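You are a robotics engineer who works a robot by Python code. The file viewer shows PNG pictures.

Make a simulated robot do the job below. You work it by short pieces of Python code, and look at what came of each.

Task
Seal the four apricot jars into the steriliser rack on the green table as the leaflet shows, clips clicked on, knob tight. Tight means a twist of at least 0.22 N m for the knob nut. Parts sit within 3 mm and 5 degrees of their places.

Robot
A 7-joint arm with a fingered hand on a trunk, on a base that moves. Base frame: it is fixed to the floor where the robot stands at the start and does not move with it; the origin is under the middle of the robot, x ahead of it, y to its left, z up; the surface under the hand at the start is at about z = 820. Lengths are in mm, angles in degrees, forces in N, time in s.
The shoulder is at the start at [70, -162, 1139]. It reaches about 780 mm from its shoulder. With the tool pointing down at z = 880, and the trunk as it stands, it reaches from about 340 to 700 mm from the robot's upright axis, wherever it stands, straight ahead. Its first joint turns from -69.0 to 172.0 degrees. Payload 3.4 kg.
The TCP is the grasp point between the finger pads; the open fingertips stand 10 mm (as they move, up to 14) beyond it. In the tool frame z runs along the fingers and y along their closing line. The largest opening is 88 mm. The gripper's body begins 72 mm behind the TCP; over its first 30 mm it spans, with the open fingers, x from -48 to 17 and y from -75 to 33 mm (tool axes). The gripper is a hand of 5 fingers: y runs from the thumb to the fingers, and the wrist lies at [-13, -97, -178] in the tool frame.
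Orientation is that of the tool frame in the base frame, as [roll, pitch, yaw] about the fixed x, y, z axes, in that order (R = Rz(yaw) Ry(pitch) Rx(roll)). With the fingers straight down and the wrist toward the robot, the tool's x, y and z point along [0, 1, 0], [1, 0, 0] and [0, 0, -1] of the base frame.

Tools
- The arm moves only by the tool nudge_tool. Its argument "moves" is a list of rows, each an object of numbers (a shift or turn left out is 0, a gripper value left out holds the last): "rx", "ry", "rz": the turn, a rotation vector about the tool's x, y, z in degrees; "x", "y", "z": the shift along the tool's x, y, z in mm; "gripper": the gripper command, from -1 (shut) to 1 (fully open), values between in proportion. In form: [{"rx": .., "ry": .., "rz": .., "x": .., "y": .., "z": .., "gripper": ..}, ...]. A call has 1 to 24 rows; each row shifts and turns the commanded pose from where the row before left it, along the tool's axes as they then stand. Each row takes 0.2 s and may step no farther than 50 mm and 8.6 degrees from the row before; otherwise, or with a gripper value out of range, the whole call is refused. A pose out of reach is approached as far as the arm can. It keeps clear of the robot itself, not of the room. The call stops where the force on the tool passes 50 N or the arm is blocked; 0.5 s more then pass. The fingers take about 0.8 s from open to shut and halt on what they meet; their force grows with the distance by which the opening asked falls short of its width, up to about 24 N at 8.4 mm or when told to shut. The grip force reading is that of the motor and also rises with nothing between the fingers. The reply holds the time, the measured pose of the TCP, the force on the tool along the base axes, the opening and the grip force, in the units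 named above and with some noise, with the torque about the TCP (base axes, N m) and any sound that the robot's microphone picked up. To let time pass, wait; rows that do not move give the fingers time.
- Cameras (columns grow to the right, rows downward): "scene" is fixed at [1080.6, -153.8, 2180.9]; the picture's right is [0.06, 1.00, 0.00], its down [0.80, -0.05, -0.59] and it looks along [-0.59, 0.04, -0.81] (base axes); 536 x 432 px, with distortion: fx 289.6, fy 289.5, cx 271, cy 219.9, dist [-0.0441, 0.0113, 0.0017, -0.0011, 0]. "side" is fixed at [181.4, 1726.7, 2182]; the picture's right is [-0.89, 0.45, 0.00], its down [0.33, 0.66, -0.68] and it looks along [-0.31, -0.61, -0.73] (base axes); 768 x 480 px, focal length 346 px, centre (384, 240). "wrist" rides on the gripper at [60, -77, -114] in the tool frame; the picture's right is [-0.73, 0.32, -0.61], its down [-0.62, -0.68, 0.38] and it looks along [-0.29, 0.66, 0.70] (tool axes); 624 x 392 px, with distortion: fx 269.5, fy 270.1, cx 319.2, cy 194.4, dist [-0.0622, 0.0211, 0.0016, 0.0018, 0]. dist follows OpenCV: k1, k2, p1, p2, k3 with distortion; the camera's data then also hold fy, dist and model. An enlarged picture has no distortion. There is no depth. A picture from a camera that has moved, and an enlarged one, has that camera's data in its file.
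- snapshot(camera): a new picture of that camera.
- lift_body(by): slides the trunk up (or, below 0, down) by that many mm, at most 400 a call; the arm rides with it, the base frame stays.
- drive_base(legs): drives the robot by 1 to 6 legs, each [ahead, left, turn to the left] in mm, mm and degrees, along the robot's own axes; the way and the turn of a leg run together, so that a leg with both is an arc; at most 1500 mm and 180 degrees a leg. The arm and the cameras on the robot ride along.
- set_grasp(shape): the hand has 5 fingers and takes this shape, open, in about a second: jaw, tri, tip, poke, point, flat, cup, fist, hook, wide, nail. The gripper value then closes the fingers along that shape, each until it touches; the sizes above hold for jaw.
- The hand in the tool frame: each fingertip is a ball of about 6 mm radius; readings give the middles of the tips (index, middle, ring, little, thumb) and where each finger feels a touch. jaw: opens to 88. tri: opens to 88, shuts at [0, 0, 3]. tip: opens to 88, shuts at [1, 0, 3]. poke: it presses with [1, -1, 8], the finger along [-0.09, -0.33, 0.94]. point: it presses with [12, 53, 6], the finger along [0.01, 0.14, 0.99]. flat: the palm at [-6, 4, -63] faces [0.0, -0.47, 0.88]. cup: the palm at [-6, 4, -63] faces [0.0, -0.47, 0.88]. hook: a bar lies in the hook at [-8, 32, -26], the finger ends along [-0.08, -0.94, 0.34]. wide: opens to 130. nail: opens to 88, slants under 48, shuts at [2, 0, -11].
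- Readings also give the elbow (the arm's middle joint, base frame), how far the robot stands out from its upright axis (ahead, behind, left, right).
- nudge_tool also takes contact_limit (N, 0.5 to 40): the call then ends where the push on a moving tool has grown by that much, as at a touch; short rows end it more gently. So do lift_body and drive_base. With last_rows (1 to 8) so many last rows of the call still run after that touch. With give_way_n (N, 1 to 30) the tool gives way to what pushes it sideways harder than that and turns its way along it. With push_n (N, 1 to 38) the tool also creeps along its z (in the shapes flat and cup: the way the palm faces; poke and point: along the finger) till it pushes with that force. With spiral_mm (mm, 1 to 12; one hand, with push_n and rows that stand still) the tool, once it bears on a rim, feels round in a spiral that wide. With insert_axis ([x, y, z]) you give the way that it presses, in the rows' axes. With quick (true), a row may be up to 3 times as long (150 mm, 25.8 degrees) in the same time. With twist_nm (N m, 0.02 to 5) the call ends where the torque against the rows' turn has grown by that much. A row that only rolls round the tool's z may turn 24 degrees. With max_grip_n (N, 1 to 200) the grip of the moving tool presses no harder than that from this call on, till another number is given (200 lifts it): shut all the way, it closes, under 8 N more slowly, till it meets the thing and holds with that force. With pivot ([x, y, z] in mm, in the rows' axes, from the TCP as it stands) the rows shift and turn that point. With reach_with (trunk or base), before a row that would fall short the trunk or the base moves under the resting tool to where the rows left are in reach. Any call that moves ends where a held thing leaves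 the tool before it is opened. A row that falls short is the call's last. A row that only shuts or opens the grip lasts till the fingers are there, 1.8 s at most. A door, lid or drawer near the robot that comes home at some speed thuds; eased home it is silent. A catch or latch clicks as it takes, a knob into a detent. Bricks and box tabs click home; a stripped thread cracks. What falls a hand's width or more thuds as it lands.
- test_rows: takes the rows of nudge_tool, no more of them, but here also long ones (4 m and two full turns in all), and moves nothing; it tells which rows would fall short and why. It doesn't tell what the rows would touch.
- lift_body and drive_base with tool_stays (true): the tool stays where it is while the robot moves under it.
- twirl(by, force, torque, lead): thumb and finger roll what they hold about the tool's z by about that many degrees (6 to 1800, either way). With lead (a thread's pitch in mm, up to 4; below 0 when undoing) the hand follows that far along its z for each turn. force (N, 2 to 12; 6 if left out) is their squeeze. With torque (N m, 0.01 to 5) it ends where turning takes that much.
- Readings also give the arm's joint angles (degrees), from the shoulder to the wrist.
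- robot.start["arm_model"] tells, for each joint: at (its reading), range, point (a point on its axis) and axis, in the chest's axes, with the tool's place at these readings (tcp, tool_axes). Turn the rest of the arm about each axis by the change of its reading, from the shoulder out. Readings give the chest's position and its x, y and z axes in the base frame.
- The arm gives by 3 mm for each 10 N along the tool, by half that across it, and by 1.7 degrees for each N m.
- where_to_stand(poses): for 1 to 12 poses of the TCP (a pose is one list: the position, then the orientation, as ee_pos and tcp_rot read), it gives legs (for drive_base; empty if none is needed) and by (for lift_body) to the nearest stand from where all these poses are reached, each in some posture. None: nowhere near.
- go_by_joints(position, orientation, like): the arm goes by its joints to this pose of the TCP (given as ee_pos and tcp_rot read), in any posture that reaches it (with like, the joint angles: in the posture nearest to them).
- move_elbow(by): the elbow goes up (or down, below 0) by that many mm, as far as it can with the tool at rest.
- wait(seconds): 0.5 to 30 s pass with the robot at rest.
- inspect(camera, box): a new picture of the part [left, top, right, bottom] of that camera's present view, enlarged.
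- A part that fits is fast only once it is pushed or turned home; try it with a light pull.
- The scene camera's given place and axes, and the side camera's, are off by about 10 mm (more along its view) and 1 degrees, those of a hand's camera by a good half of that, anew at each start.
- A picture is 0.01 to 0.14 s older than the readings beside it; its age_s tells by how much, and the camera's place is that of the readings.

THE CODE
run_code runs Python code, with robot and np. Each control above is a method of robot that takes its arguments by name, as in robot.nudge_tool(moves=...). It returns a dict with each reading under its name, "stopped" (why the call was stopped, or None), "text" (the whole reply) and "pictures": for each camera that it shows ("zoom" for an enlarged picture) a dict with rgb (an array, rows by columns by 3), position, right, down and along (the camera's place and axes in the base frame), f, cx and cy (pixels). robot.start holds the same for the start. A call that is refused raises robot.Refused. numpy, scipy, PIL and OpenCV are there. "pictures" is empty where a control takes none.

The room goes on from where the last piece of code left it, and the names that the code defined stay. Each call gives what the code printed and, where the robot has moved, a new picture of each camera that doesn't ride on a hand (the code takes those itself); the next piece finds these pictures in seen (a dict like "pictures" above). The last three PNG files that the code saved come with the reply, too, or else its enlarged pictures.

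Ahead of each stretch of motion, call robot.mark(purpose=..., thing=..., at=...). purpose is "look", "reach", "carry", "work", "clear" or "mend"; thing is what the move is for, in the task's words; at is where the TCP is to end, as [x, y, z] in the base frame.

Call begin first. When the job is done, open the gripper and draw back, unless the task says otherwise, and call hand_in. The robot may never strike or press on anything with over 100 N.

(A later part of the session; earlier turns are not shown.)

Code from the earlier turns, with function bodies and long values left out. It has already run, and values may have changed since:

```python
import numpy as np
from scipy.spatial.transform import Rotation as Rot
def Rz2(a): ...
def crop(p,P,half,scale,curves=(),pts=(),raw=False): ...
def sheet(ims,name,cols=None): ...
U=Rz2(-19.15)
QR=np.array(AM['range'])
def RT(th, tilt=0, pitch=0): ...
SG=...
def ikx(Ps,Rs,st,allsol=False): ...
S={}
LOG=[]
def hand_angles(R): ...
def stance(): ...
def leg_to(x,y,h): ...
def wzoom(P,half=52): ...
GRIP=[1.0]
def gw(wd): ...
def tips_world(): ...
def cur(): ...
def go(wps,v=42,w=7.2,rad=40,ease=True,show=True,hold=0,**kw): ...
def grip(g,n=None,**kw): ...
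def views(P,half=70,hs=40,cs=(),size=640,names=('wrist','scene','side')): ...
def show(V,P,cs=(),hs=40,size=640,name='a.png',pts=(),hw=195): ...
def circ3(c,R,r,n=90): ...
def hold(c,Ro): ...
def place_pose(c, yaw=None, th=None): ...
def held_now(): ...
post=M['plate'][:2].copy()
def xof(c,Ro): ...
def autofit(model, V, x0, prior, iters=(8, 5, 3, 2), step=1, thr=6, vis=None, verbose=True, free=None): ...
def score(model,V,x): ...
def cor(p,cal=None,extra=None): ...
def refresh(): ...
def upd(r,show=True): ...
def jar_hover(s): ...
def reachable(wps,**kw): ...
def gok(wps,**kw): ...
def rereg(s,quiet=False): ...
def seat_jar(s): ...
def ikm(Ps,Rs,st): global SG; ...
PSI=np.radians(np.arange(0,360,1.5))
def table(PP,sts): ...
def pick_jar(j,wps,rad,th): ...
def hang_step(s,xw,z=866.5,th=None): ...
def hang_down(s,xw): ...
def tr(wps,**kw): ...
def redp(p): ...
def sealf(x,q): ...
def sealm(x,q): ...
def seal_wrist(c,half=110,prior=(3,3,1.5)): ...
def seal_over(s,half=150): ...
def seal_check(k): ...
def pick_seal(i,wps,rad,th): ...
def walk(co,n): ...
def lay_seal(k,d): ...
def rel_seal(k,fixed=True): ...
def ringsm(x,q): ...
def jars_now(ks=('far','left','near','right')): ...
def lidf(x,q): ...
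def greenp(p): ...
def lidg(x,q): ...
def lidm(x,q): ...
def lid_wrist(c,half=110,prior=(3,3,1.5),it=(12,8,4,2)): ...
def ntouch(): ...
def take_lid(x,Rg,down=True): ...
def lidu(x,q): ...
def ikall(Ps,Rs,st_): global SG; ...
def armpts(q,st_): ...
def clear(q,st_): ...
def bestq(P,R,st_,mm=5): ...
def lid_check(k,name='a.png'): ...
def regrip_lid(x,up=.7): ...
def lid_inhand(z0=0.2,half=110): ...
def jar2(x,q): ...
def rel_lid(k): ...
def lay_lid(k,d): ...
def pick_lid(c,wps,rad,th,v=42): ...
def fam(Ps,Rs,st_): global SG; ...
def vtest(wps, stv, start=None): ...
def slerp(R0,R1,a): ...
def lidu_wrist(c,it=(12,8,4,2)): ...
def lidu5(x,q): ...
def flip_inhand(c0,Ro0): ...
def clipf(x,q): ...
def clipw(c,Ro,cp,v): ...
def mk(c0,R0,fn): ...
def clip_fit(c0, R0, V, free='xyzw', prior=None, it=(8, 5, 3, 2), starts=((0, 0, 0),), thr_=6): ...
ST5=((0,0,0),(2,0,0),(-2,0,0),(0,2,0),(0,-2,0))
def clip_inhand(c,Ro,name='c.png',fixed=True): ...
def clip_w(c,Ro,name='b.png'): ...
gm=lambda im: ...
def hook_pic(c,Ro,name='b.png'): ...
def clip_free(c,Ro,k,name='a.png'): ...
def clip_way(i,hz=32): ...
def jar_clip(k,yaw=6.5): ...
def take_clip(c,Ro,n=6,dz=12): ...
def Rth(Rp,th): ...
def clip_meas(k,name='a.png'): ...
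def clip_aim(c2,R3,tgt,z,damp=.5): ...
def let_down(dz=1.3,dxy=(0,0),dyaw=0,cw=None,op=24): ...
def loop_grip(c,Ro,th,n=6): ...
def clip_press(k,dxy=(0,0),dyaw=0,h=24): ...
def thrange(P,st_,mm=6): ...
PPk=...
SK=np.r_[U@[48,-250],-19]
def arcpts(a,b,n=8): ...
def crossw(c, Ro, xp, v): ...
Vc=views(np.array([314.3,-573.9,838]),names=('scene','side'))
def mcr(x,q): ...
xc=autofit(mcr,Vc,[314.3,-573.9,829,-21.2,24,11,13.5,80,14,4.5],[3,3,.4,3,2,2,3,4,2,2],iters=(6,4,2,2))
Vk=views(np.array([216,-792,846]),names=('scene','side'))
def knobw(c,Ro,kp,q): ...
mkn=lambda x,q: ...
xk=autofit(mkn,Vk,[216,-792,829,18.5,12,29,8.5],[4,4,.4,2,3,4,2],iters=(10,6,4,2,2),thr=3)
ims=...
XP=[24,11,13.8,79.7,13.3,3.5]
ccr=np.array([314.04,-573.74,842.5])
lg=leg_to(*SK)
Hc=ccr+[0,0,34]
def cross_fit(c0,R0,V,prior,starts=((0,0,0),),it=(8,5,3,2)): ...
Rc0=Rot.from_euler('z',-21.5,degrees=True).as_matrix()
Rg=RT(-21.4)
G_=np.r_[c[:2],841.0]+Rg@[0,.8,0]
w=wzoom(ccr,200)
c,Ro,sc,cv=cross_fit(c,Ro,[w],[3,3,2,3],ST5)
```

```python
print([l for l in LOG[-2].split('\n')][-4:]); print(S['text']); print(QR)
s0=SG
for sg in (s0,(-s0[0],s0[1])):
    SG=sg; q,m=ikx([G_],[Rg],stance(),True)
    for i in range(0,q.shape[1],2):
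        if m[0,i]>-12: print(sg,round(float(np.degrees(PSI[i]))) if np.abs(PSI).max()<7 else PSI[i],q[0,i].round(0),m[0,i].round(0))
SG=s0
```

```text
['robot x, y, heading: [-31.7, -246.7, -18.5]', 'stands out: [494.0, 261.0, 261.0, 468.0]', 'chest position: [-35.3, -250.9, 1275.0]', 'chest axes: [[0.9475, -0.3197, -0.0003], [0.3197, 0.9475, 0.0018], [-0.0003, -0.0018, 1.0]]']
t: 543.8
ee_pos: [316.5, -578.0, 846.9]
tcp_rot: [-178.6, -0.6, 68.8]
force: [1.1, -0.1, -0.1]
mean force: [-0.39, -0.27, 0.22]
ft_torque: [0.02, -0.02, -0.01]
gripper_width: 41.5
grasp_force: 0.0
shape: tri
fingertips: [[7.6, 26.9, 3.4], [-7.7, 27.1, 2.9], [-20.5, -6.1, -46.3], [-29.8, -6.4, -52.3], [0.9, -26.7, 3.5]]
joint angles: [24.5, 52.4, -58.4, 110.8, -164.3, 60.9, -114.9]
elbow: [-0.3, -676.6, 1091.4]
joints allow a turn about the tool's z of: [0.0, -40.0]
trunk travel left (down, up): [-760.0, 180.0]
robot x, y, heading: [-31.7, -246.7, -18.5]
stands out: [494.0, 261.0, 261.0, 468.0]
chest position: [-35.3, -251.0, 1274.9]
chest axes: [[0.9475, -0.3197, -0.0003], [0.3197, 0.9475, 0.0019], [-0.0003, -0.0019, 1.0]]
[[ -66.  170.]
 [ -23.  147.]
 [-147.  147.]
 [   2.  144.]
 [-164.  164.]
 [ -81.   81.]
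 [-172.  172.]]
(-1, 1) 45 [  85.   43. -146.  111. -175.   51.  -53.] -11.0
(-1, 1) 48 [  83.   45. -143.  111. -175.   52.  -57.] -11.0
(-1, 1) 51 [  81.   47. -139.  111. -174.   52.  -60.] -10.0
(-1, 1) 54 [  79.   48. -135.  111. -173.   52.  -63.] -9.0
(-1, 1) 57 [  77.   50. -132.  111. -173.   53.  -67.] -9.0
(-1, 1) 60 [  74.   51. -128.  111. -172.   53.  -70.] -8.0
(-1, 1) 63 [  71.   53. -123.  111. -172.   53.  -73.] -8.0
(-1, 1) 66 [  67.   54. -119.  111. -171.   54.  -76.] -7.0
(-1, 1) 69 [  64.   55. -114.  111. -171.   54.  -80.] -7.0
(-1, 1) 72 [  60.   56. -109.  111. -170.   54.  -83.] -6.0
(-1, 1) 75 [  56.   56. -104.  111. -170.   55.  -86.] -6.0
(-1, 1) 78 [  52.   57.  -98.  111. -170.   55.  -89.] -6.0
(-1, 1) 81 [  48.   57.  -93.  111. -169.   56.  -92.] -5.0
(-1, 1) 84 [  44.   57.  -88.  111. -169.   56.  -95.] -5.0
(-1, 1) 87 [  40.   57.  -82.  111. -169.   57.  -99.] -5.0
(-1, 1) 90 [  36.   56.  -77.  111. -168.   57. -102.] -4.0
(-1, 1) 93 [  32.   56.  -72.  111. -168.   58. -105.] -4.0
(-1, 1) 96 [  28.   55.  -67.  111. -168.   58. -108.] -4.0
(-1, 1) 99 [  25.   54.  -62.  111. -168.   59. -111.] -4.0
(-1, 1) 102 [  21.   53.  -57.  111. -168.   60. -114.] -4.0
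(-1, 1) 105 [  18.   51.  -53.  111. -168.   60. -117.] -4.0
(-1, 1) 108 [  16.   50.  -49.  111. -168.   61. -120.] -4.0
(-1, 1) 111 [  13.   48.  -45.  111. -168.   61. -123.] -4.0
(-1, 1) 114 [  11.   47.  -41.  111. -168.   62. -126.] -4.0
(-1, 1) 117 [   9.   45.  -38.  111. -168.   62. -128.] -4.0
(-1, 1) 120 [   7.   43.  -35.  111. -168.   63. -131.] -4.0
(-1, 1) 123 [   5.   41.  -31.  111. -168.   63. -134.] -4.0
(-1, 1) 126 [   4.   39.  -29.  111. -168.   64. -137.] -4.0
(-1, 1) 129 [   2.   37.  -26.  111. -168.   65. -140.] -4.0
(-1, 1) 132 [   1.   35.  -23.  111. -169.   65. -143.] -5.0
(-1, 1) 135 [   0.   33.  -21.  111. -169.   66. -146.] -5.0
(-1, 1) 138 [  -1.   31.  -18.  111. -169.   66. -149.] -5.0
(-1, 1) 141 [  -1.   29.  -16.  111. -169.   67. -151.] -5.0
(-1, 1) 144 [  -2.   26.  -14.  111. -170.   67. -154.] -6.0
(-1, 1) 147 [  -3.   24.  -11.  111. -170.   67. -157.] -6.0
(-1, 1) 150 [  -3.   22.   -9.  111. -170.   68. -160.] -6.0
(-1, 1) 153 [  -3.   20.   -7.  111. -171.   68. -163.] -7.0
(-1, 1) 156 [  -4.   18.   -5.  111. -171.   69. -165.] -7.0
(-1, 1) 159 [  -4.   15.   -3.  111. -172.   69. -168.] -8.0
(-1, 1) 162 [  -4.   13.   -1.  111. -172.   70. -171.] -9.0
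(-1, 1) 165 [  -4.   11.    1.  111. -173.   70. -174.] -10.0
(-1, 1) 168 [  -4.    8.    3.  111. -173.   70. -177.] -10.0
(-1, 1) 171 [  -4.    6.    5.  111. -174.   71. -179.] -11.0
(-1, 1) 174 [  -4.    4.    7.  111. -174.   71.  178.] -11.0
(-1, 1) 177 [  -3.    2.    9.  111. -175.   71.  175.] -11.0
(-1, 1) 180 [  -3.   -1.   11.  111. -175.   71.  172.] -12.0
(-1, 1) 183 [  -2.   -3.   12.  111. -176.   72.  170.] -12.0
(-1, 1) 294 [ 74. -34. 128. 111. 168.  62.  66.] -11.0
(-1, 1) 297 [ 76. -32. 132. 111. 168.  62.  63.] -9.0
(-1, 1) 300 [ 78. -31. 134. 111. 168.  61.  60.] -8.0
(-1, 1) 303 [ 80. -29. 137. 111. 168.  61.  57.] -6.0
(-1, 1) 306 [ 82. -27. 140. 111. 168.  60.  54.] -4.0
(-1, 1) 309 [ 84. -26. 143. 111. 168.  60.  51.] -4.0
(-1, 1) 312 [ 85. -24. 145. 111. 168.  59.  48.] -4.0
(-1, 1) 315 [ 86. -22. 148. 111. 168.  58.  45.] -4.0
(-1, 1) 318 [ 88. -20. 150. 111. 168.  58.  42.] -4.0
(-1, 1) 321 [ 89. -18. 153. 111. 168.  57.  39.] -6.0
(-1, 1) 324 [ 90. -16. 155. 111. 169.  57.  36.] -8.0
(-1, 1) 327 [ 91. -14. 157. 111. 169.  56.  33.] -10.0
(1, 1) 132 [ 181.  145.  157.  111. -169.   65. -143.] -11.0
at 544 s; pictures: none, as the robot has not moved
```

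```python
def ikb(Ps,Rs,st_):
    q,m=ikx(Ps,Rs,st_,True); m=np.where((q[...,2]<-40)&(q[...,0]>10)&(q[...,5]>8)&(q[...,4]<-20),m,-99); b=m.argmax(1); i=np.arange(len(Ps)); return q[i,b],m[i,b]
def thrange(P,st_,mm=6):
    ths=np.arange(-130,81,5); m=ikb([P]*len(ths),[RT(t) for t in ths],st_)[1]; ok=ths[m>=mm]
    return '%d..%d(%d)'%(ok.min(),ok.max(),m.max()) if len(ok) else '-'
print(SG,' '*14,*['%-14s'%n for n,_ in PPk]); x0,y0,h0,z0=stance()
for u,v,h in ((*(U.T@[x0,y0]).round(0),h0),(0,-250,-19),(48,-335,-13)):
    for z_ in (1100,1140,1180,1220,1275):
        s_=(*(U@[u,v]),h,z_); print('%-26s'%str((int(u),int(v),h,z_)),*['%-14s'%thrange(np.array(p,float),s_) for _,p in PPk],'| cross',ikb([G_],[Rg],s_)[1].round(0),ikb([G_],[Rg],s_)[0].round(0))
```

```text
(-1, 1)                cross          crossH         knob           knobH          post           postH         
(51, -243, -18.5, 1100)    -50..80(33)    -75..80(25)    -70..60(22)    -50..80(23)    -60..80(34)    -55..80(33)    | cross [11.] [[ 111.   61. -135.  133. -144.   60.  -85.]]
(51, -243, -18.5, 1140)    -45..80(38)    -80..80(28)    -85..65(36)    -55..80(25)    -60..80(36)    -60..80(33)    | cross [14.] [[  80.   65. -108.  130. -150.   65.  -94.]]
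(51, -243, -18.5, 1180)    -50..80(42)    -75..80(30)    -95..70(45)    -55..80(28)    -60..80(36)    -60..80(35)    | cross [8.] [[  43.   63.  -71.  125. -156.   69. -107.]]
(51, -243, -18.5, 1220)    -55..80(45)    -70..80(32)    -120..70(53)   -60..80(32)    -60..80(36)    -60..80(36)    | cross [3.] [[  29.   58.  -60.  120. -161.   66. -112.]]
(51, -243, -18.5, 1275)    -130..80(50)   -45..80(35)    -130..50(52)   -65..80(38)    -60..80(36)    -60..80(36)    | cross [-4.] [[  14.   49.  -47.  111. -168.   61. -121.]]
(0, -250, -19, 1100)       -70..80(34)    -75..80(26)    -85..55(32)    -70..70(25)    -50..60(29)    -45..55(28)    | cross [23.] [[ 102.   56. -123.  121. -137.   58.  -93.]]
(0, -250, -19, 1140)       -80..80(38)    -80..80(30)    -100..60(39)   -70..80(28)    -50..60(30)    -50..60(29)    | cross [20.] [[  83.   58. -108.  118. -144.   61.  -97.]]
(0, -250, -19, 1180)       -85..80(42)    -80..80(31)    -115..55(43)   -75..80(31)    -55..60(31)    -50..60(30)    | cross [14.] [[  69.   57.  -98.  114. -150.   60. -100.]]
(0, -250, -19, 1220)       -100..80(45)   -80..80(33)    -130..45(46)   -80..80(34)    -55..60(31)    -55..60(31)    | cross [9.] [[  58.   55.  -91.  109. -155.   58. -101.]]
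(0, -250, -19, 1275)       -125..80(49)   -80..80(37)    -130..30(40)   -85..80(37)    -50..50(29)    -55..60(31)    | cross [2.] [[  44.   50.  -81.  100. -162.   54. -105.]]
(48, -335, -13, 1100)      -40..80(33)    -80..80(28)    60..75(14)     -55..80(24)    -40..80(30)    -35..75(28)    | cross [8.] [[ 112.   45. -138.  136. -143.   68.  -63.]]
(48, -335, -13, 1140)      -35..80(36)    -85..80(29)    -60..80(27)    -50..80(27)    -40..80(30)    -40..80(29)    | cross [11.] [[ 101.   46. -134.  133. -150.   70.  -64.]]
(48, -335, -13, 1180)      -35..80(40)    -95..80(31)    -70..80(40)    -50..80(29)    -40..80(30)    -40..80(30)    | cross [7.] [[  89.   47. -128.  128. -157.   71.  -66.]]
(48, -335, -13, 1220)      -35..80(43)    -90..80(33)    -80..80(49)    -50..80(33)    -40..75(30)    -40..80(30)    | cross [2.] [[  86.   42. -134.  123. -162.   68.  -59.]]
(48, -335, -13, 1275)      -45..80(48)    -85..80(36)    -130..80(56)   -50..80(38)    -40..70(29)    -40..75(30)    | cross [-4.] [[  84.   33. -145.  113. -168.   63.  -45.]]
at 544 s; pictures: none, as the robot has not moved
```

```python
r=upd(robot.lift_body(by=-125,tool_stays=True,contact_limit=4)); print(stance(),r['stopped'],S['elbow'],S["joints allow a turn about the tool's z of"] if "joints allow a turn about the tool's z of" in r else '')
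w=wzoom(ccr,200); c,Ro,sc,cv=cross_fit(c,Ro,[w],[3,3,2,3],ST5); print(xof(c,Ro).round(2),sc,'tips',((tips_world()[[0,1,4]]-c)@Ro).round(1).tolist())
sheet(show([w],c,cv,size=900,hw=260,name=None),'a.png',1)
```

```text
P [ 315.7 -578.8  848.6] (ee [ 1.6 -0.6  0.2] ) ang [-21.3   0.6   1.3] F [1.5, 0.4, -1.0] w 41.5 gf 0.1 q [  36   60  -53  128 -148   78 -117] | 
(-31.7, -246.7, -18.5, 1149.2) None [8.2, -702.8, 1013.2] 
[ 314.34 -573.56  843.63    0.      0.    -21.36] 15.352502 tips [[30.0, 3.3, 1.0], [30.2, -12.0, 1.4], [-23.6, -3.5, 2.1]]
at 552 s; pictures: scene, side, a.png
```

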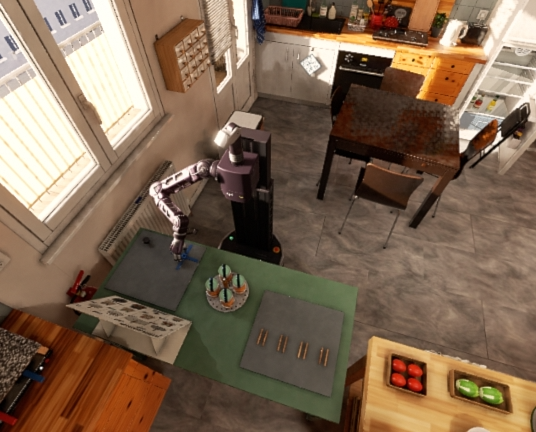

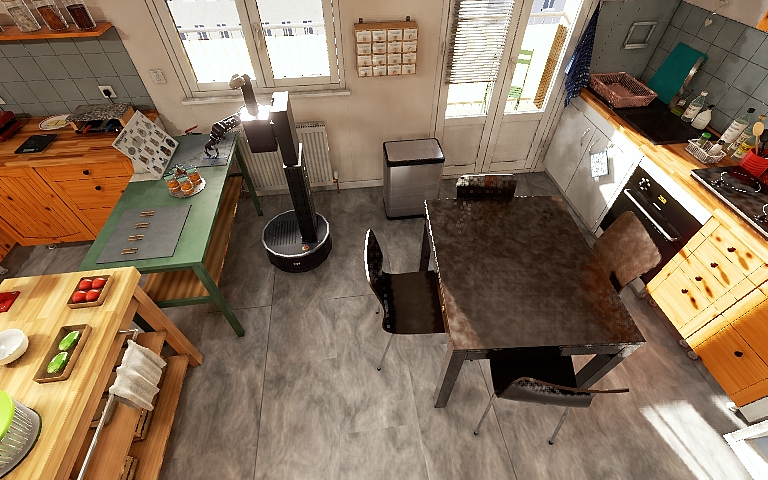

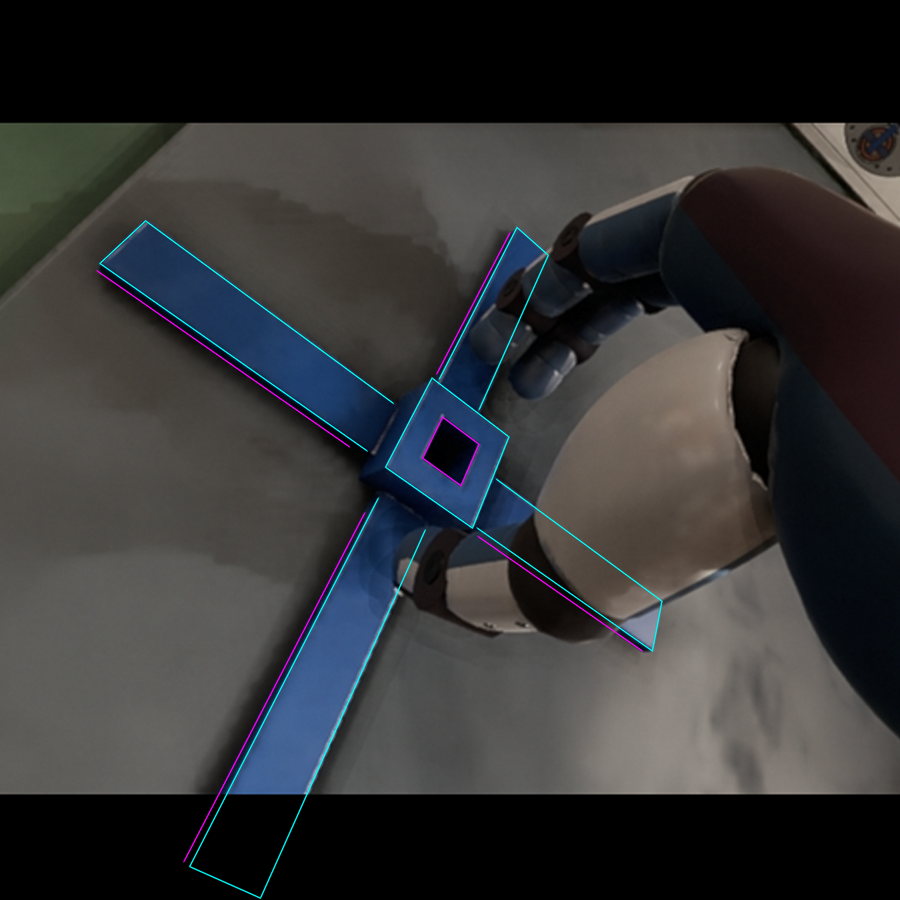

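```python
G_=np.r_[c[:2],841.3]+Rg@[0,.8,0]
print(vtest([(G_,Rg),(G_+[0,0,60],Rg),(np.array([370,-500,1010]),RT(-12)),(np.r_[post,1015],RT(6.5)),(np.r_[post,965],RT(6.5))],stance()))
r=go([(G_+[0,0,5],Rg,gw(36)),(G_,Rg)],v=1.6,w=1,rad=.5,hold=1,contact_limit=1.8)
w=wzoom(ccr,200); c,Ro,sc,cv=cross_fit(c,Ro,[w],[3,3,2,3],ST5); print(xof(c,Ro).round(2),sc,'tips',((tips_world()[[0,1,4]]-c)@Ro).round(1).tolist())
sheet(show([w],c,cv,size=900,hw=260,name=None),'a.png',1)
```

```text
every row is in reach
P [ 315.3 -574.2  842. ] (ee [ 1.3 -0.  -0.1] ) ang [-21.1   0.1   0.1] F [-0.7, 0.3, 1.2] w 35.4 gf 0.1 q [  39   60  -60  129 -151   76 -113] | touch: [-, [-7.9, 23.1, 9.6], -, -, [2.9, -28.1, 10.7]] | stopped in row 8: the force on the tool changed by as much as was asked; the commanded pose now lies on the row's line, as far along as the tool got
   off target [ 0.2 -0.3  0.7] [0.1 0.1 0.3] stopped: stopped in row 8: the force on the tool changed by as much as was asked; the commanded pose now lies on the row's line, as far along as the tool got
[ 314.9  -574.32  842.93    0.      0.    -21.32] 15.415403 tips [[23.5, 8.0, -3.8], [24.4, -7.2, -4.6], [-24.8, -0.0, -3.3]]
at 554 s; pictures: scene, side, a.png
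```

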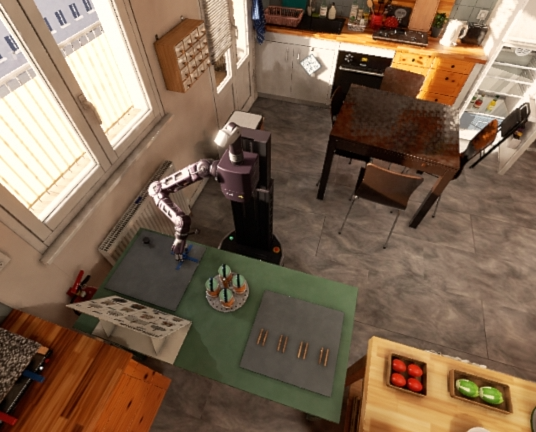

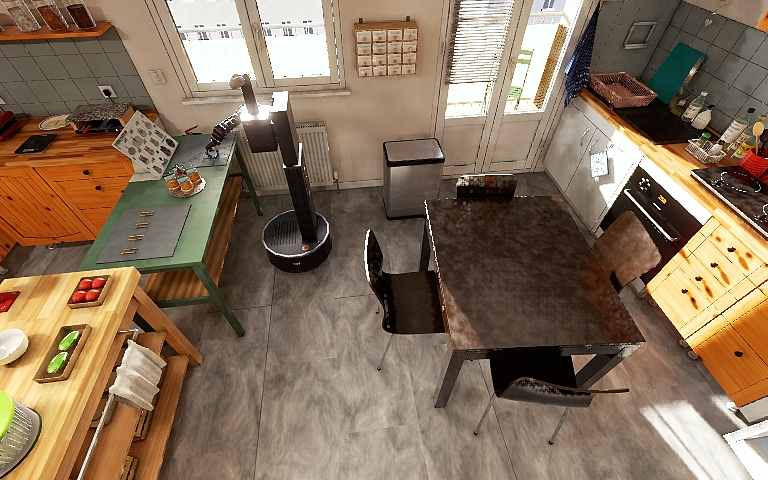

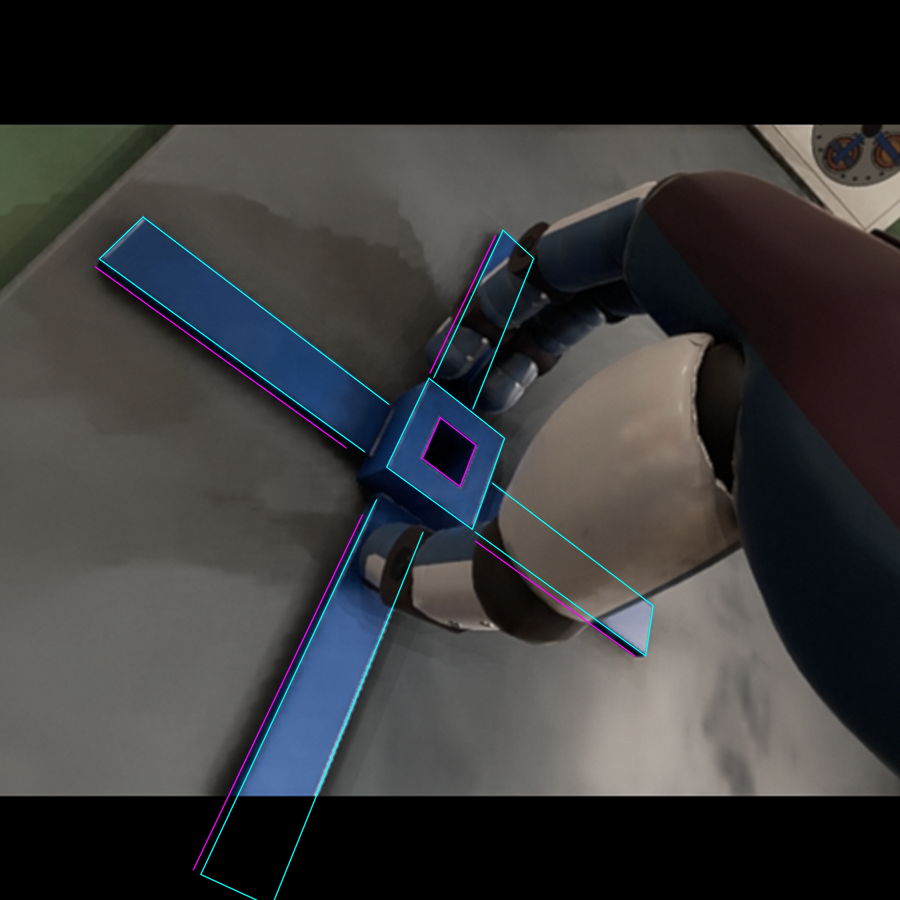

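```python
P,R=cur(); r=go([(P+[0,0,.7],R)],v=1,hold=1); grip(-1,11)
def cross_inhand(c,Ro,name='a.png',fixed=False):
    w=wzoom(c,200); c,Ro,sc,cv=cross_fit(c,Ro,[w],[3,3,2,3,3,3],ST5); hold(c,Ro); print('cross',xof(c,Ro).round(2),round(sc,1),'tips',((tips_world()[[0,1,4]]-c)@Ro).round(1).tolist())
    V=[w]+(views(c,names=('scene','side')) if fixed else []); sheet(show(V,c,cv,hs=120,size=660 if fixed else 900,hw=260,name=None),name,len(V)); return c,Ro
c,Ro=cross_inhand(c,Ro)
```

```text
P [ 314.9 -573.7  842.8] (ee [ 1.8  0.1 -0.3] ) ang [-21.1   0.    0.1] F [0.2, 0.1, 0.5] w 36.7 gf 0.0 q [  39   60  -60  129 -151   77 -113] | 
   off target [-0.4  0.5  0.1] [-0.  0. -0.] stopped: None
P [ 315.1 -573.7  842.8] (ee [ 1.8  0.1 -0.3] ) ang [-21.1   0.1   0.1] F [0.3, -0.3, -0.2] w 18.6 gf 11.1 q [  39   60  -60  129 -151   76 -113] | mean force: [0.68, -0.23, 0.3] | touch: [[7.7, 9.5, 2.4], [-7.4, 9.9, 3.0], -, -, [-0.2, -13.1, 2.5]]
   tips [[6.6, 14.6, 2.6], [-6.8, 13.3, 2.9], [-0.2, -17.1, 2.2]]
in hand [-0.51 -2.2  -0.36] [ 0.  0. -1.]
cross [ 312.89 -573.37  843.15    0.09    0.13  -21.3 ] 14.0 tips [[16.8, 7.2, -2.9], [15.5, -6.2, -3.3], [-14.9, 0.3, -2.6]]
at 557 s; pictures: scene, side, a.png
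```

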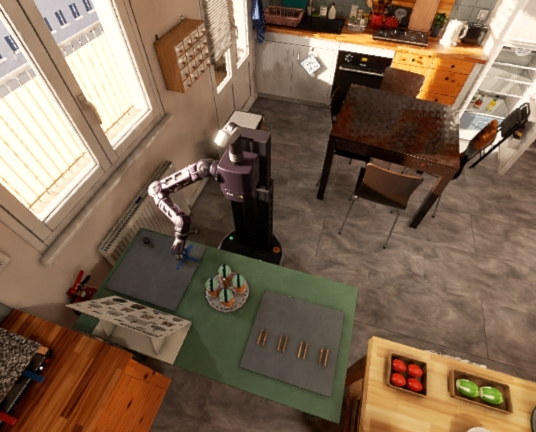

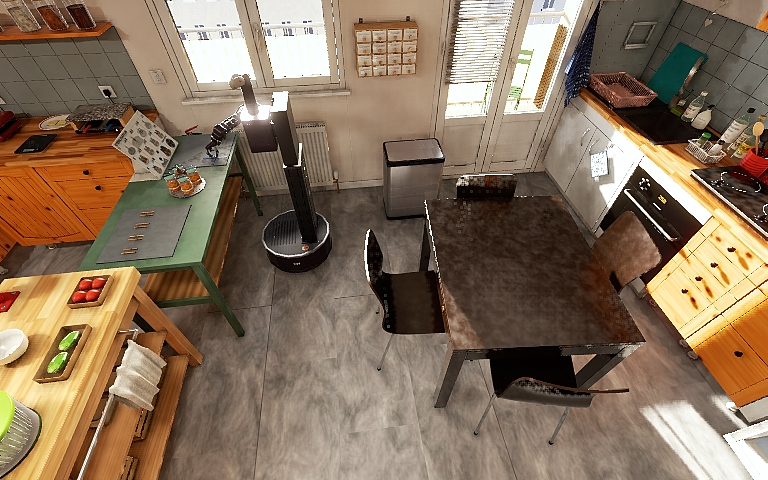

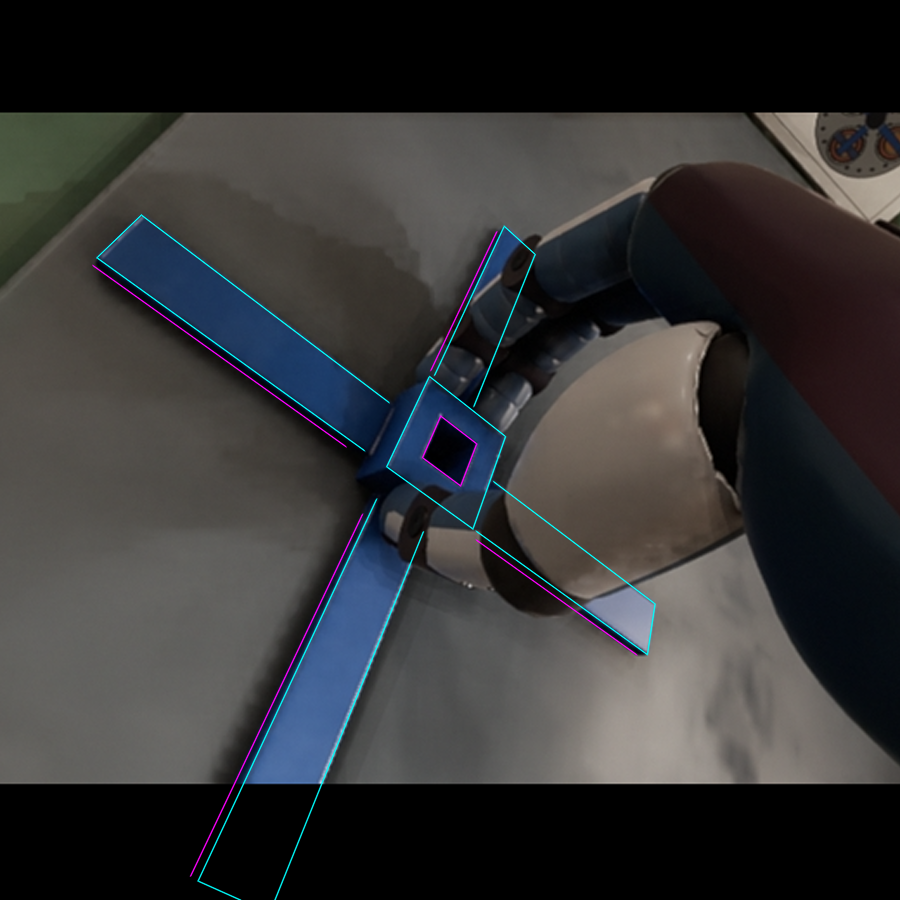

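```python
Pp,Rp=place_pose(np.r_[post,1003],yaw=6.5); print(Pp,hand_angles(Rp))
robot.mark(purpose='carry',thing='cross',at=[float(x) for x in (Pp-[0,0,35]).round(0)])
P,R=cur(); r=gok([(P+[0,0,25],R),(P+[8,8,50],R)],v=21,rad=15,hold=0)
c,Ro=cross_inhand(*held_now())
```

```text
[ 517.18948509 -333.61148244 1002.64404778] [ 6.7  0.  -0. ]
  reach: 7 rows, min margin 11.0 | every row is in reach
P [ 316.5 -573.1  873.9] (ee [1.  0.8 0. ] ) ang [-21.1  -0.    0.1] F [0.0, 0.3, 0.6] w 0.6 gf 0.0 q [  50   62  -66  132 -145   79 -110] | stopped in row 5: the held thing left the tool; the commanded pose is now the measured one
   off target [ -6.7  -7.4 -18.9] [-0.1 -0.  -0. ] stopped: stopped in row 5: the held thing left the tool; the commanded pose is now the measured one
Traceback (most recent call last):
  File "code266", line 4, in <module>
    P,R=cur(); r=gok([(P+[0,0,25],R),(P+[8,8,50],R)],v=21,rad=15,hold=0)
                 ~~~^^^^^^^^^^^^^^^^^^^^^^^^^^^^^^^^^^^^^^^^^^^^^^^^^^^^
  File "code79", line 11, in gok
    if r['stopped'] or 'out of reach' in r['text']: raise RuntimeError('stopped')
                                                    ^^^^^^^^^^^^^^^^^^^^^^^^^^^^^
RuntimeError: stopped
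at 558 s; pictures: scene, side
```

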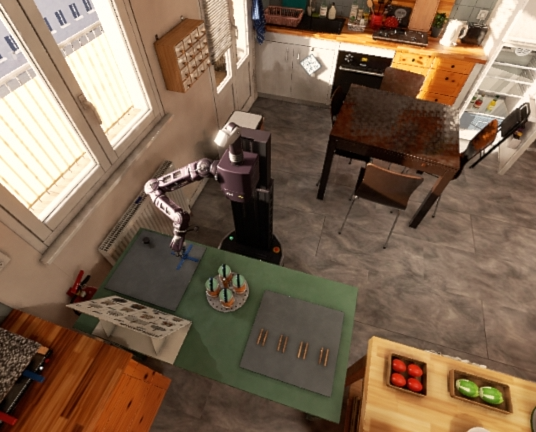

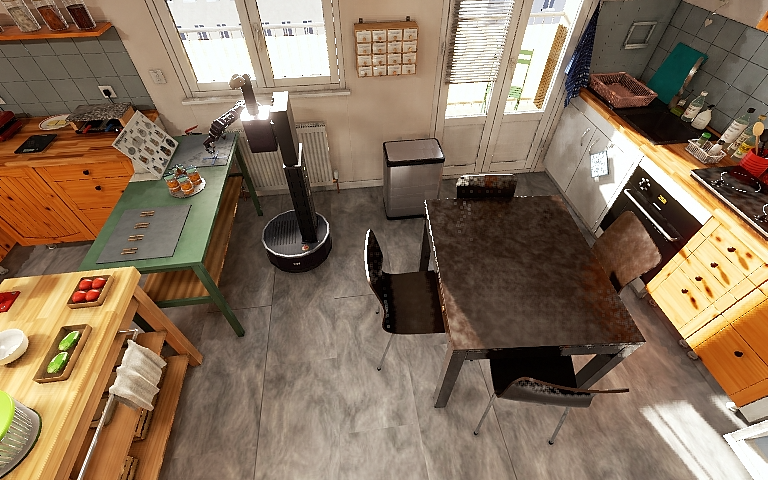

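```python
print(S['text']); w=wzoom(ccr,200); c,Ro,sc,cv=cross_fit(np.array([313,-573.5,843]),Rc0,[w],[4,4,2,4],ST5); print(xof(c,Ro).round(2),sc)
V=[w]+views(c,names=('scene','side')); sheet(show(V,c,cv,hs=120,size=660,hw=260,name=None),'a.png',3)
for i in range(13,31):
    d={l.split(':')[0]:l.split(':',1)[1].strip() for l in LOG[i].split('\n') if ':' in l}; print(i,d['t'],d['shape'],d['ee_pos'],d['tcp_rot'],d['force'],'w',d['gripper_width'],'gf',d['grasp_force'],d.get('touch'),[l for l in LOG[i].split('\n') if l.startswith('stopped')][:1])
```

```text
t: 558.1
ee_pos: [317.5, -572.3, 873.9]
tcp_rot: [-179.9, 0.1, 68.8]
force: [0.0, 0.3, 0.6]
ft_torque: [-0.03, 0.03, -0.01]
gripper_width: 0.6
grasp_force: 0.0
shape: tri
fingertips: [[8.1, 7.1, 4.0], [-8.4, 5.2, 3.7], [-20.7, -6.4, -45.9], [-30.8, -7.2, -51.7], [-0.6, -8.2, 3.2]]
joint angles: [50.1, 62.5, -65.7, 131.5, -145.4, 78.7, -110.1]
elbow: [23.7, -718.2, 1051.7]
joints allow a turn about the tool's z of: [0.0, -40.0]
trunk travel left (down, up): [-635.0, 305.0]
robot x, y, heading: [-31.8, -246.7, -18.5]
stands out: [477.0, 261.0, 261.0, 493.0]
chest position: [-35.8, -252.5, 1149.0]
chest axes: [[0.9475, -0.3197, -0.0003], [0.3197, 0.9475, 0.0021], [-0.0004, -0.0021, 1.0]]
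stopped in row 5: the held thing left the tool; the commanded pose is now the measured one
[ 313.28 -573.01  843.08    0.      0.    -20.56] 18.014244
13 33.9 tip [421.9, -811.2, 843.6] [179.6, -20.2, 70.7] [-0.4, 0.0, 1.0] w 41.2 gf 0.0 [-, -, -, -, [-4.7, -29.9, 8.6]] []
14 34.7 tip [422.0, -811.1, 843.1] [179.6, -20.2, 70.8] [0.9, -0.6, 2.2] w 34.2 gf 0.0 [[-3.2, 21.3, 9.3], -, -, -, -] []
15 36.2 tip [421.2, -812.3, 888.4] [179.7, -20.1, 70.7] [0.5, -1.2, 0.0] w 0.0 gf 1.4 None []
16 37.9 tip [419.2, -812.1, 844.8] [-179.9, -19.6, 70.6] [0.6, -0.4, -0.5] w 31.9 gf 0.1 None []
17 39.1 tip [419.2, -812.2, 844.6] [-179.9, -19.6, 70.6] [-0.9, 0.6, 0.2] w 22.0 gf 13.7 [[-0.4, 14.4, 2.1], -, -, -, [-0.1, -9.9, 2.1]] []
18 43.7 tip [515.2, -336.6, 1004.5] [-179.9, -19.8, 95.8] [-0.4, -0.6, -2.2] w 21.3 gf 13.7 [[-0.1, 13.7, 3.4], -, -, -, [0.6, -10.0, 1.9]] []
19 44.6 tip [516.1, -334.6, 997.7] [-179.9, -19.8, 95.9] [0.3, -1.0, -2.5] w 21.3 gf 14.8 [[0.8, 14.0, 2.6], -, -, -, [0.8, -9.8, 1.8]] []
20 46.4 tip [515.9, -335.1, 983.1] [179.6, -19.8, 95.6] [1.3, -0.4, 0.0] w 21.7 gf 14.0 [[2.0, 13.8, 3.1], -, -, -, [0.2, -10.0, 1.9]] ["stopped in row 7: the force on the tool changed by as much as was asked; the commanded pose now lies on the row's line, as far along as the tool got"]
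21 47.7 tip [515.3, -337.2, 985.4] [-178.3, -20.3, 89.1] [-0.2, -1.2, -2.6] w 21.7 gf 14.4 [[2.2, 14.3, 2.8], -, -, -, [1.2, -9.9, 1.6]] []
22 48.3 tip [515.3, -337.2, 985.3] [-178.4, -20.2, 89.1] [0.6, -0.9, -2.0] w 21.7 gf 14.0 [[1.7, 14.3, 2.9], -, -, -, [2.0, -9.6, 1.3]] []
23 48.9 tip [515.3, -337.2, 985.3] [-178.4, -20.2, 89.1] [0.4, -0.4, -1.5] w 21.7 gf 13.8 [[1.9, 13.6, 2.7], -, -, -, [1.7, -9.5, 2.5]] []
24 49.5 tip [515.3, -337.2, 985.3] [-178.4, -20.2, 89.1] [0.3, -0.8, -1.5] w 21.7 gf 14.3 [[2.5, 14.0, 3.3], -, -, -, [2.0, -9.9, 1.2]] []
25 50.9 tip [516.3, -336.4, 985.0] [-179.4, -20.2, 94.9] [-1.0, 0.3, -2.0] w 21.7 gf 13.9 [[3.1, 13.4, 3.3], -, -, -, [3.3, -10.4, 2.5]] []
26 52.0 tip [516.3, -336.4, 985.1] [-179.4, -20.2, 94.8] [0.0, -0.1, -2.3] w 21.8 gf 7.2 [[-0.3, 12.6, 3.4], -, -, -, [2.1, -10.6, 1.1]] []
27 54.3 tip [517.2, -335.7, 975.0] [179.5, -18.2, 101.1] [-0.2, 0.7, -1.4] w 19.3 gf 6.8 [[0.2, 12.8, 2.3], -, -, -, [-0.4, -11.2, 2.3]] []
28 59.5 tip [516.3, -336.4, 874.6] [179.5, -25.8, 96.8] [0.4, 0.7, 0.3] w 20.4 gf 7.0 [[0.3, 12.8, 2.8], -, -, -, [-0.4, -10.5, 1.9]] ["stopped in row 23: the force on the tool changed by as much as was asked; the commanded pose now lies on the row's line, as far along as the tool got"]
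29 60.9 tip [516.2, -336.4, 874.4] [179.7, -25.7, 96.8] [0.0, -0.4, 0.3] w 31.6 gf 0.0 None []
30 65.1 tip [242.5, -684.0, 931.9] [179.8, -0.1, 94.8] [-0.3, -0.2, 0.7] w 31.7 gf 0.0 None []
at 558 s; pictures: a.png
```

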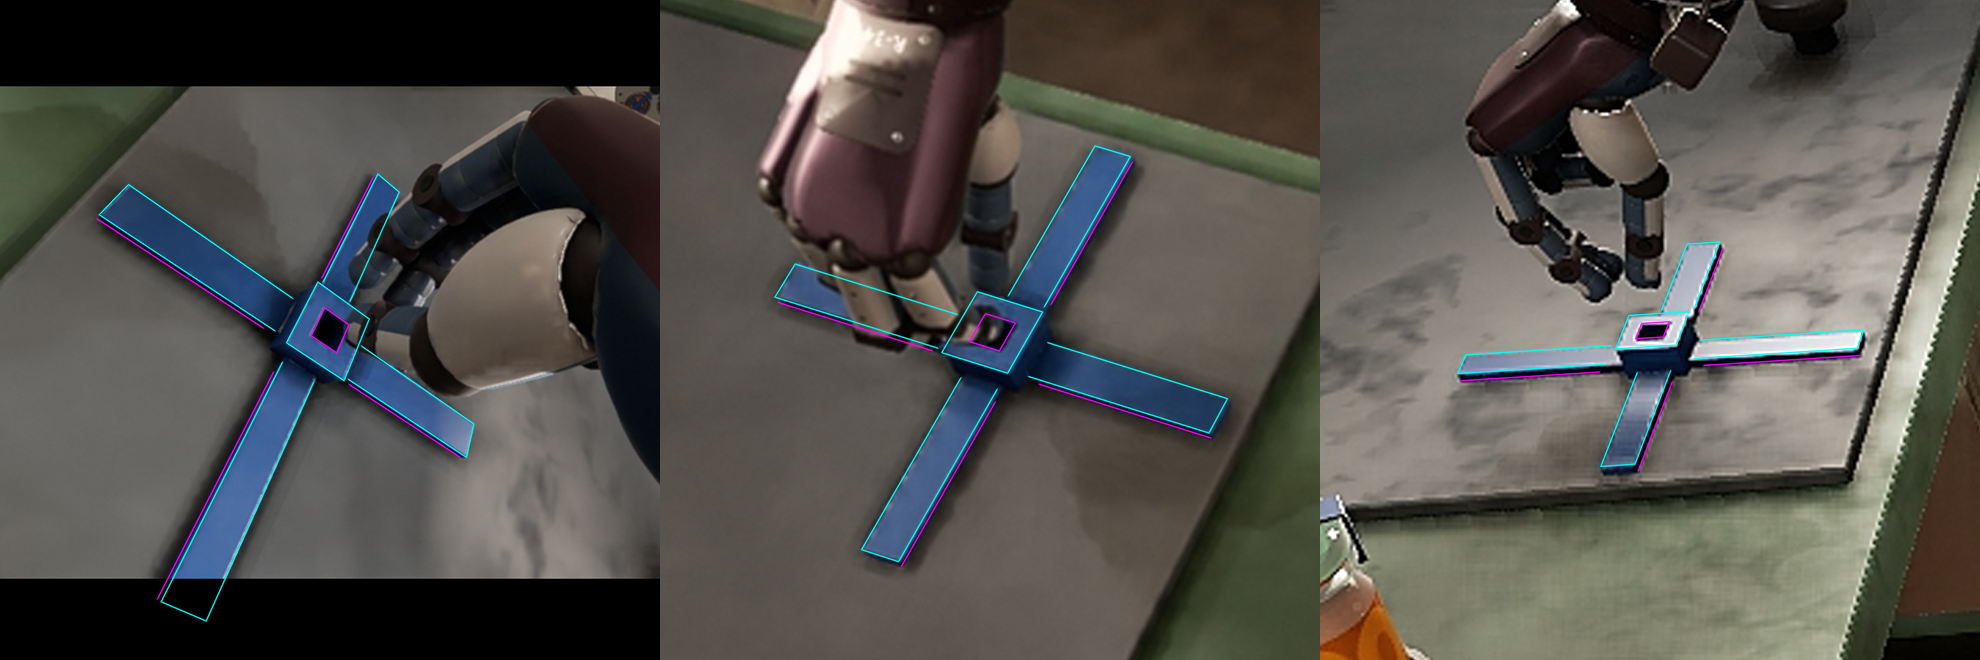

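```python
robot.mark(purpose='mend',thing='cross',at=[314,-573,842])
r=upd(robot.set_grasp(shape='tip')); GRIP[0]=1.0; print(S['fingertips'])
Rg=RT(xof(c,Ro)[5]); G_=np.r_[c[:2],840.8]
r=gok([(G_+[0,0,14],Rg,gw(36)),(G_+[0,0,7],Rg,gw(33))],v=6,rad=3,hold=2)
w=wzoom(ccr,200); c,Ro,sc,cv=cross_fit(c,Ro,[w],[3,3,2,3],ST5); print(xof(c,Ro).round(2),sc,'tips',((tips_world()[[0,4]]-c)@Ro).round(1).tolist())
sheet(show([w],c,cv,size=900,hw=260,name=None),'a.png',1)
```

```text
P [ 316.6 -573.1  873.5] (ee [1.  0.8 0. ] ) ang [-21.1  -0.    0.1] F [-0.3, -0.9, -1.0] w 82.0 gf 0.0 q [  50   62  -66  132 -145   79 -110] | 
[[0.6, 47.5, 2.8], [-7.2, -4.1, -36.2], [-20.7, -6.4, -45.9], [-30.8, -7.2, -51.7], [-0.1, -48.5, 2.0]]
  reach: 6 rows, min margin 13.0 | every row is in reach
P [ 313.6 -572.3  848.9] (ee [1.4 0.1 0.9] ) ang [-20.6   0.    0.2] F [0.8, -0.4, -0.3] w 33.1 gf 0.0 q [  48   63  -69  130 -150   75 -109] | mean force: [-0.08, 0.35, 0.27]
   off target [0.3 0.7 1.1] [ 0.1  0.1 -0. ] stopped: None
[ 313.08 -572.49  842.91    0.      0.    -20.53] 15.238735 tips [[22.5, -0.2, 3.2], [-22.4, 0.1, 3.7]]
at 561 s; pictures: scene, side, a.png
```

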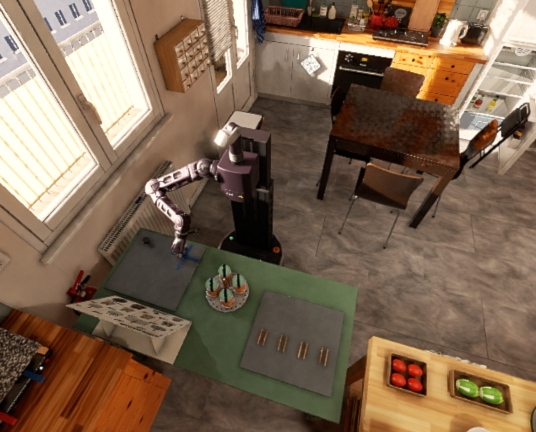

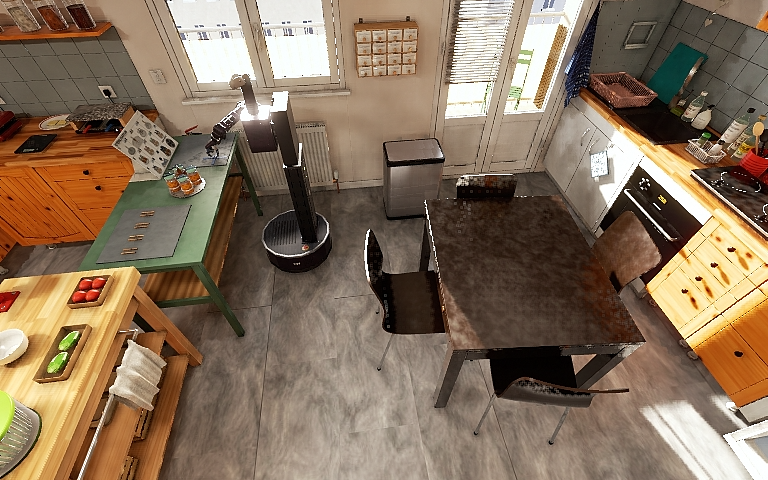

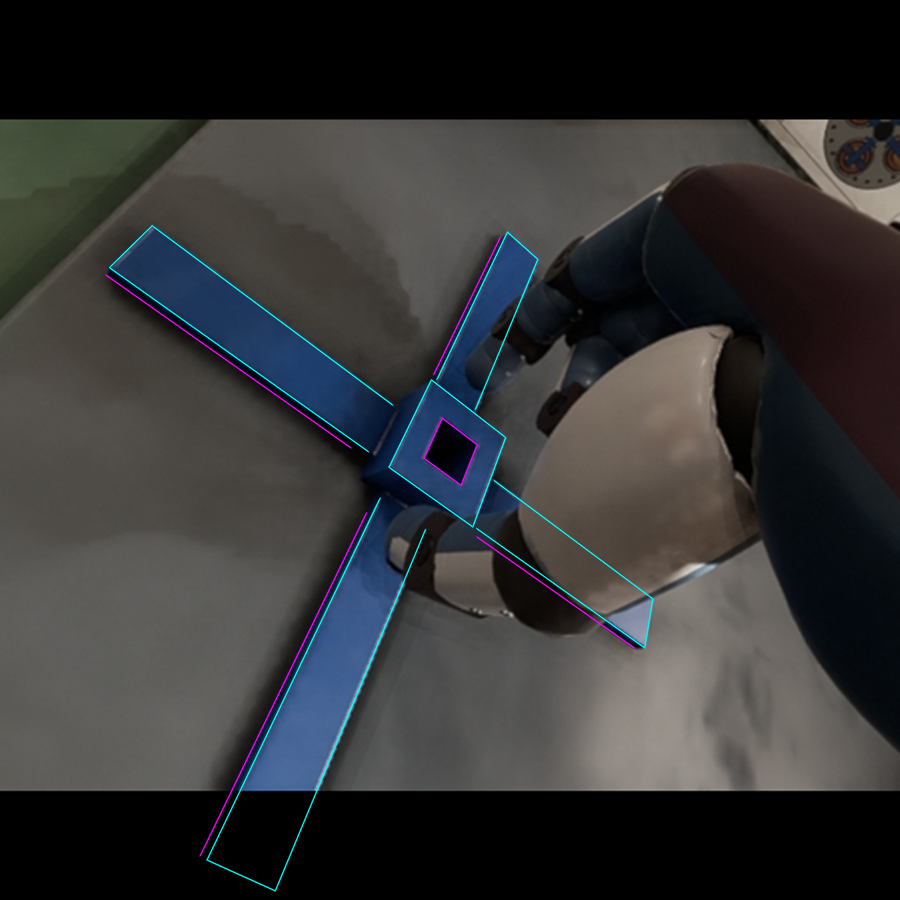

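```python
P,R=cur(); r=go([(P+[0,0,-6.0],R)],v=2,hold=1,contact_limit=1.8)
grip(-1,14); c,Ro=cross_inhand(c,Ro)
P,R=cur(); r=go([(P+[0,0,-4.5],R)],v=1.2,hold=2,contact_limit=9)
c,Ro=cross_inhand(c,Ro)
```

```text
P [ 314.4 -573.1  842.5] (ee [ 1.  -0.4  0.1] ) ang [-20.6   0.    0.1] F [0.4, -0.1, -0.1] w 33.5 gf 0.1 q [  48   62  -70  129 -151   74 -108] | 
   off target [ 0.7 -0.8 -0.3] [-0. -0. -0.] stopped: None
P [ 314.6 -572.9  842.2] (ee [0.7 0.1 1. ] ) ang [-20.7   0.1   0.1] F [0.2, -0.6, 0.2] w 20.2 gf 13.3 q [  48   62  -70  129 -151   74 -108] | mean force: [0.44, -0.15, -0.26] | touch: [[1.0, 10.5, 3.2], -, -, -, [0.1, -13.0, 1.9]]
   tips [[0.4, 13.7, 3.0], [-7.4, -2.7, -41.8], [-0.2, -17.1, 1.6]]
in hand [-0.37 -1.26 -0.61] [ 0.001 -0.001 -1.   ]
cross [ 313.32 -572.84  842.81    0.      0.06  -20.48] 14.7 tips [[15.0, 0.7, -3.6], [-1.4, -7.1, 41.2], [-15.8, 0.2, -2.2]]
P [ 314.  -572.7  842.5] (ee [1.  0.3 0.7] ) ang [-20.4   0.3  -0.3] F [0.1, -0.7, 1.5] w 18.9 gf 14.8 q [  47   62  -70  129 -151   73 -108] | mean force: [1.69, 0.98, 8.99] | touch: [[3.9, 10.4, 4.2], -, -, -, [1.5, -12.5, 2.0]] | stopped in row 8: the force on the tool changed by as much as was asked; the commanded pose now lies on the row's line, as far along as the tool got
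   off target [-0.6  0.2  4.8] [ 0.  -0.5  0.3] stopped: stopped in row 8: the force on the tool changed by as much as was asked; the commanded pose now lies on the row's line, as far along as the tool got
in hand [ 1.85 -1.22 -0.72] [ 0.005  0.007 -1.   ]
cross [ 313.48 -570.53  843.26   -0.01    0.08  -17.03] 9.3 tips [[14.9, 1.1, -4.6], [-1.6, -8.8, 48.0], [-15.7, 0.3, -2.9]]
at 566 s; pictures: scene, side, a.png
```

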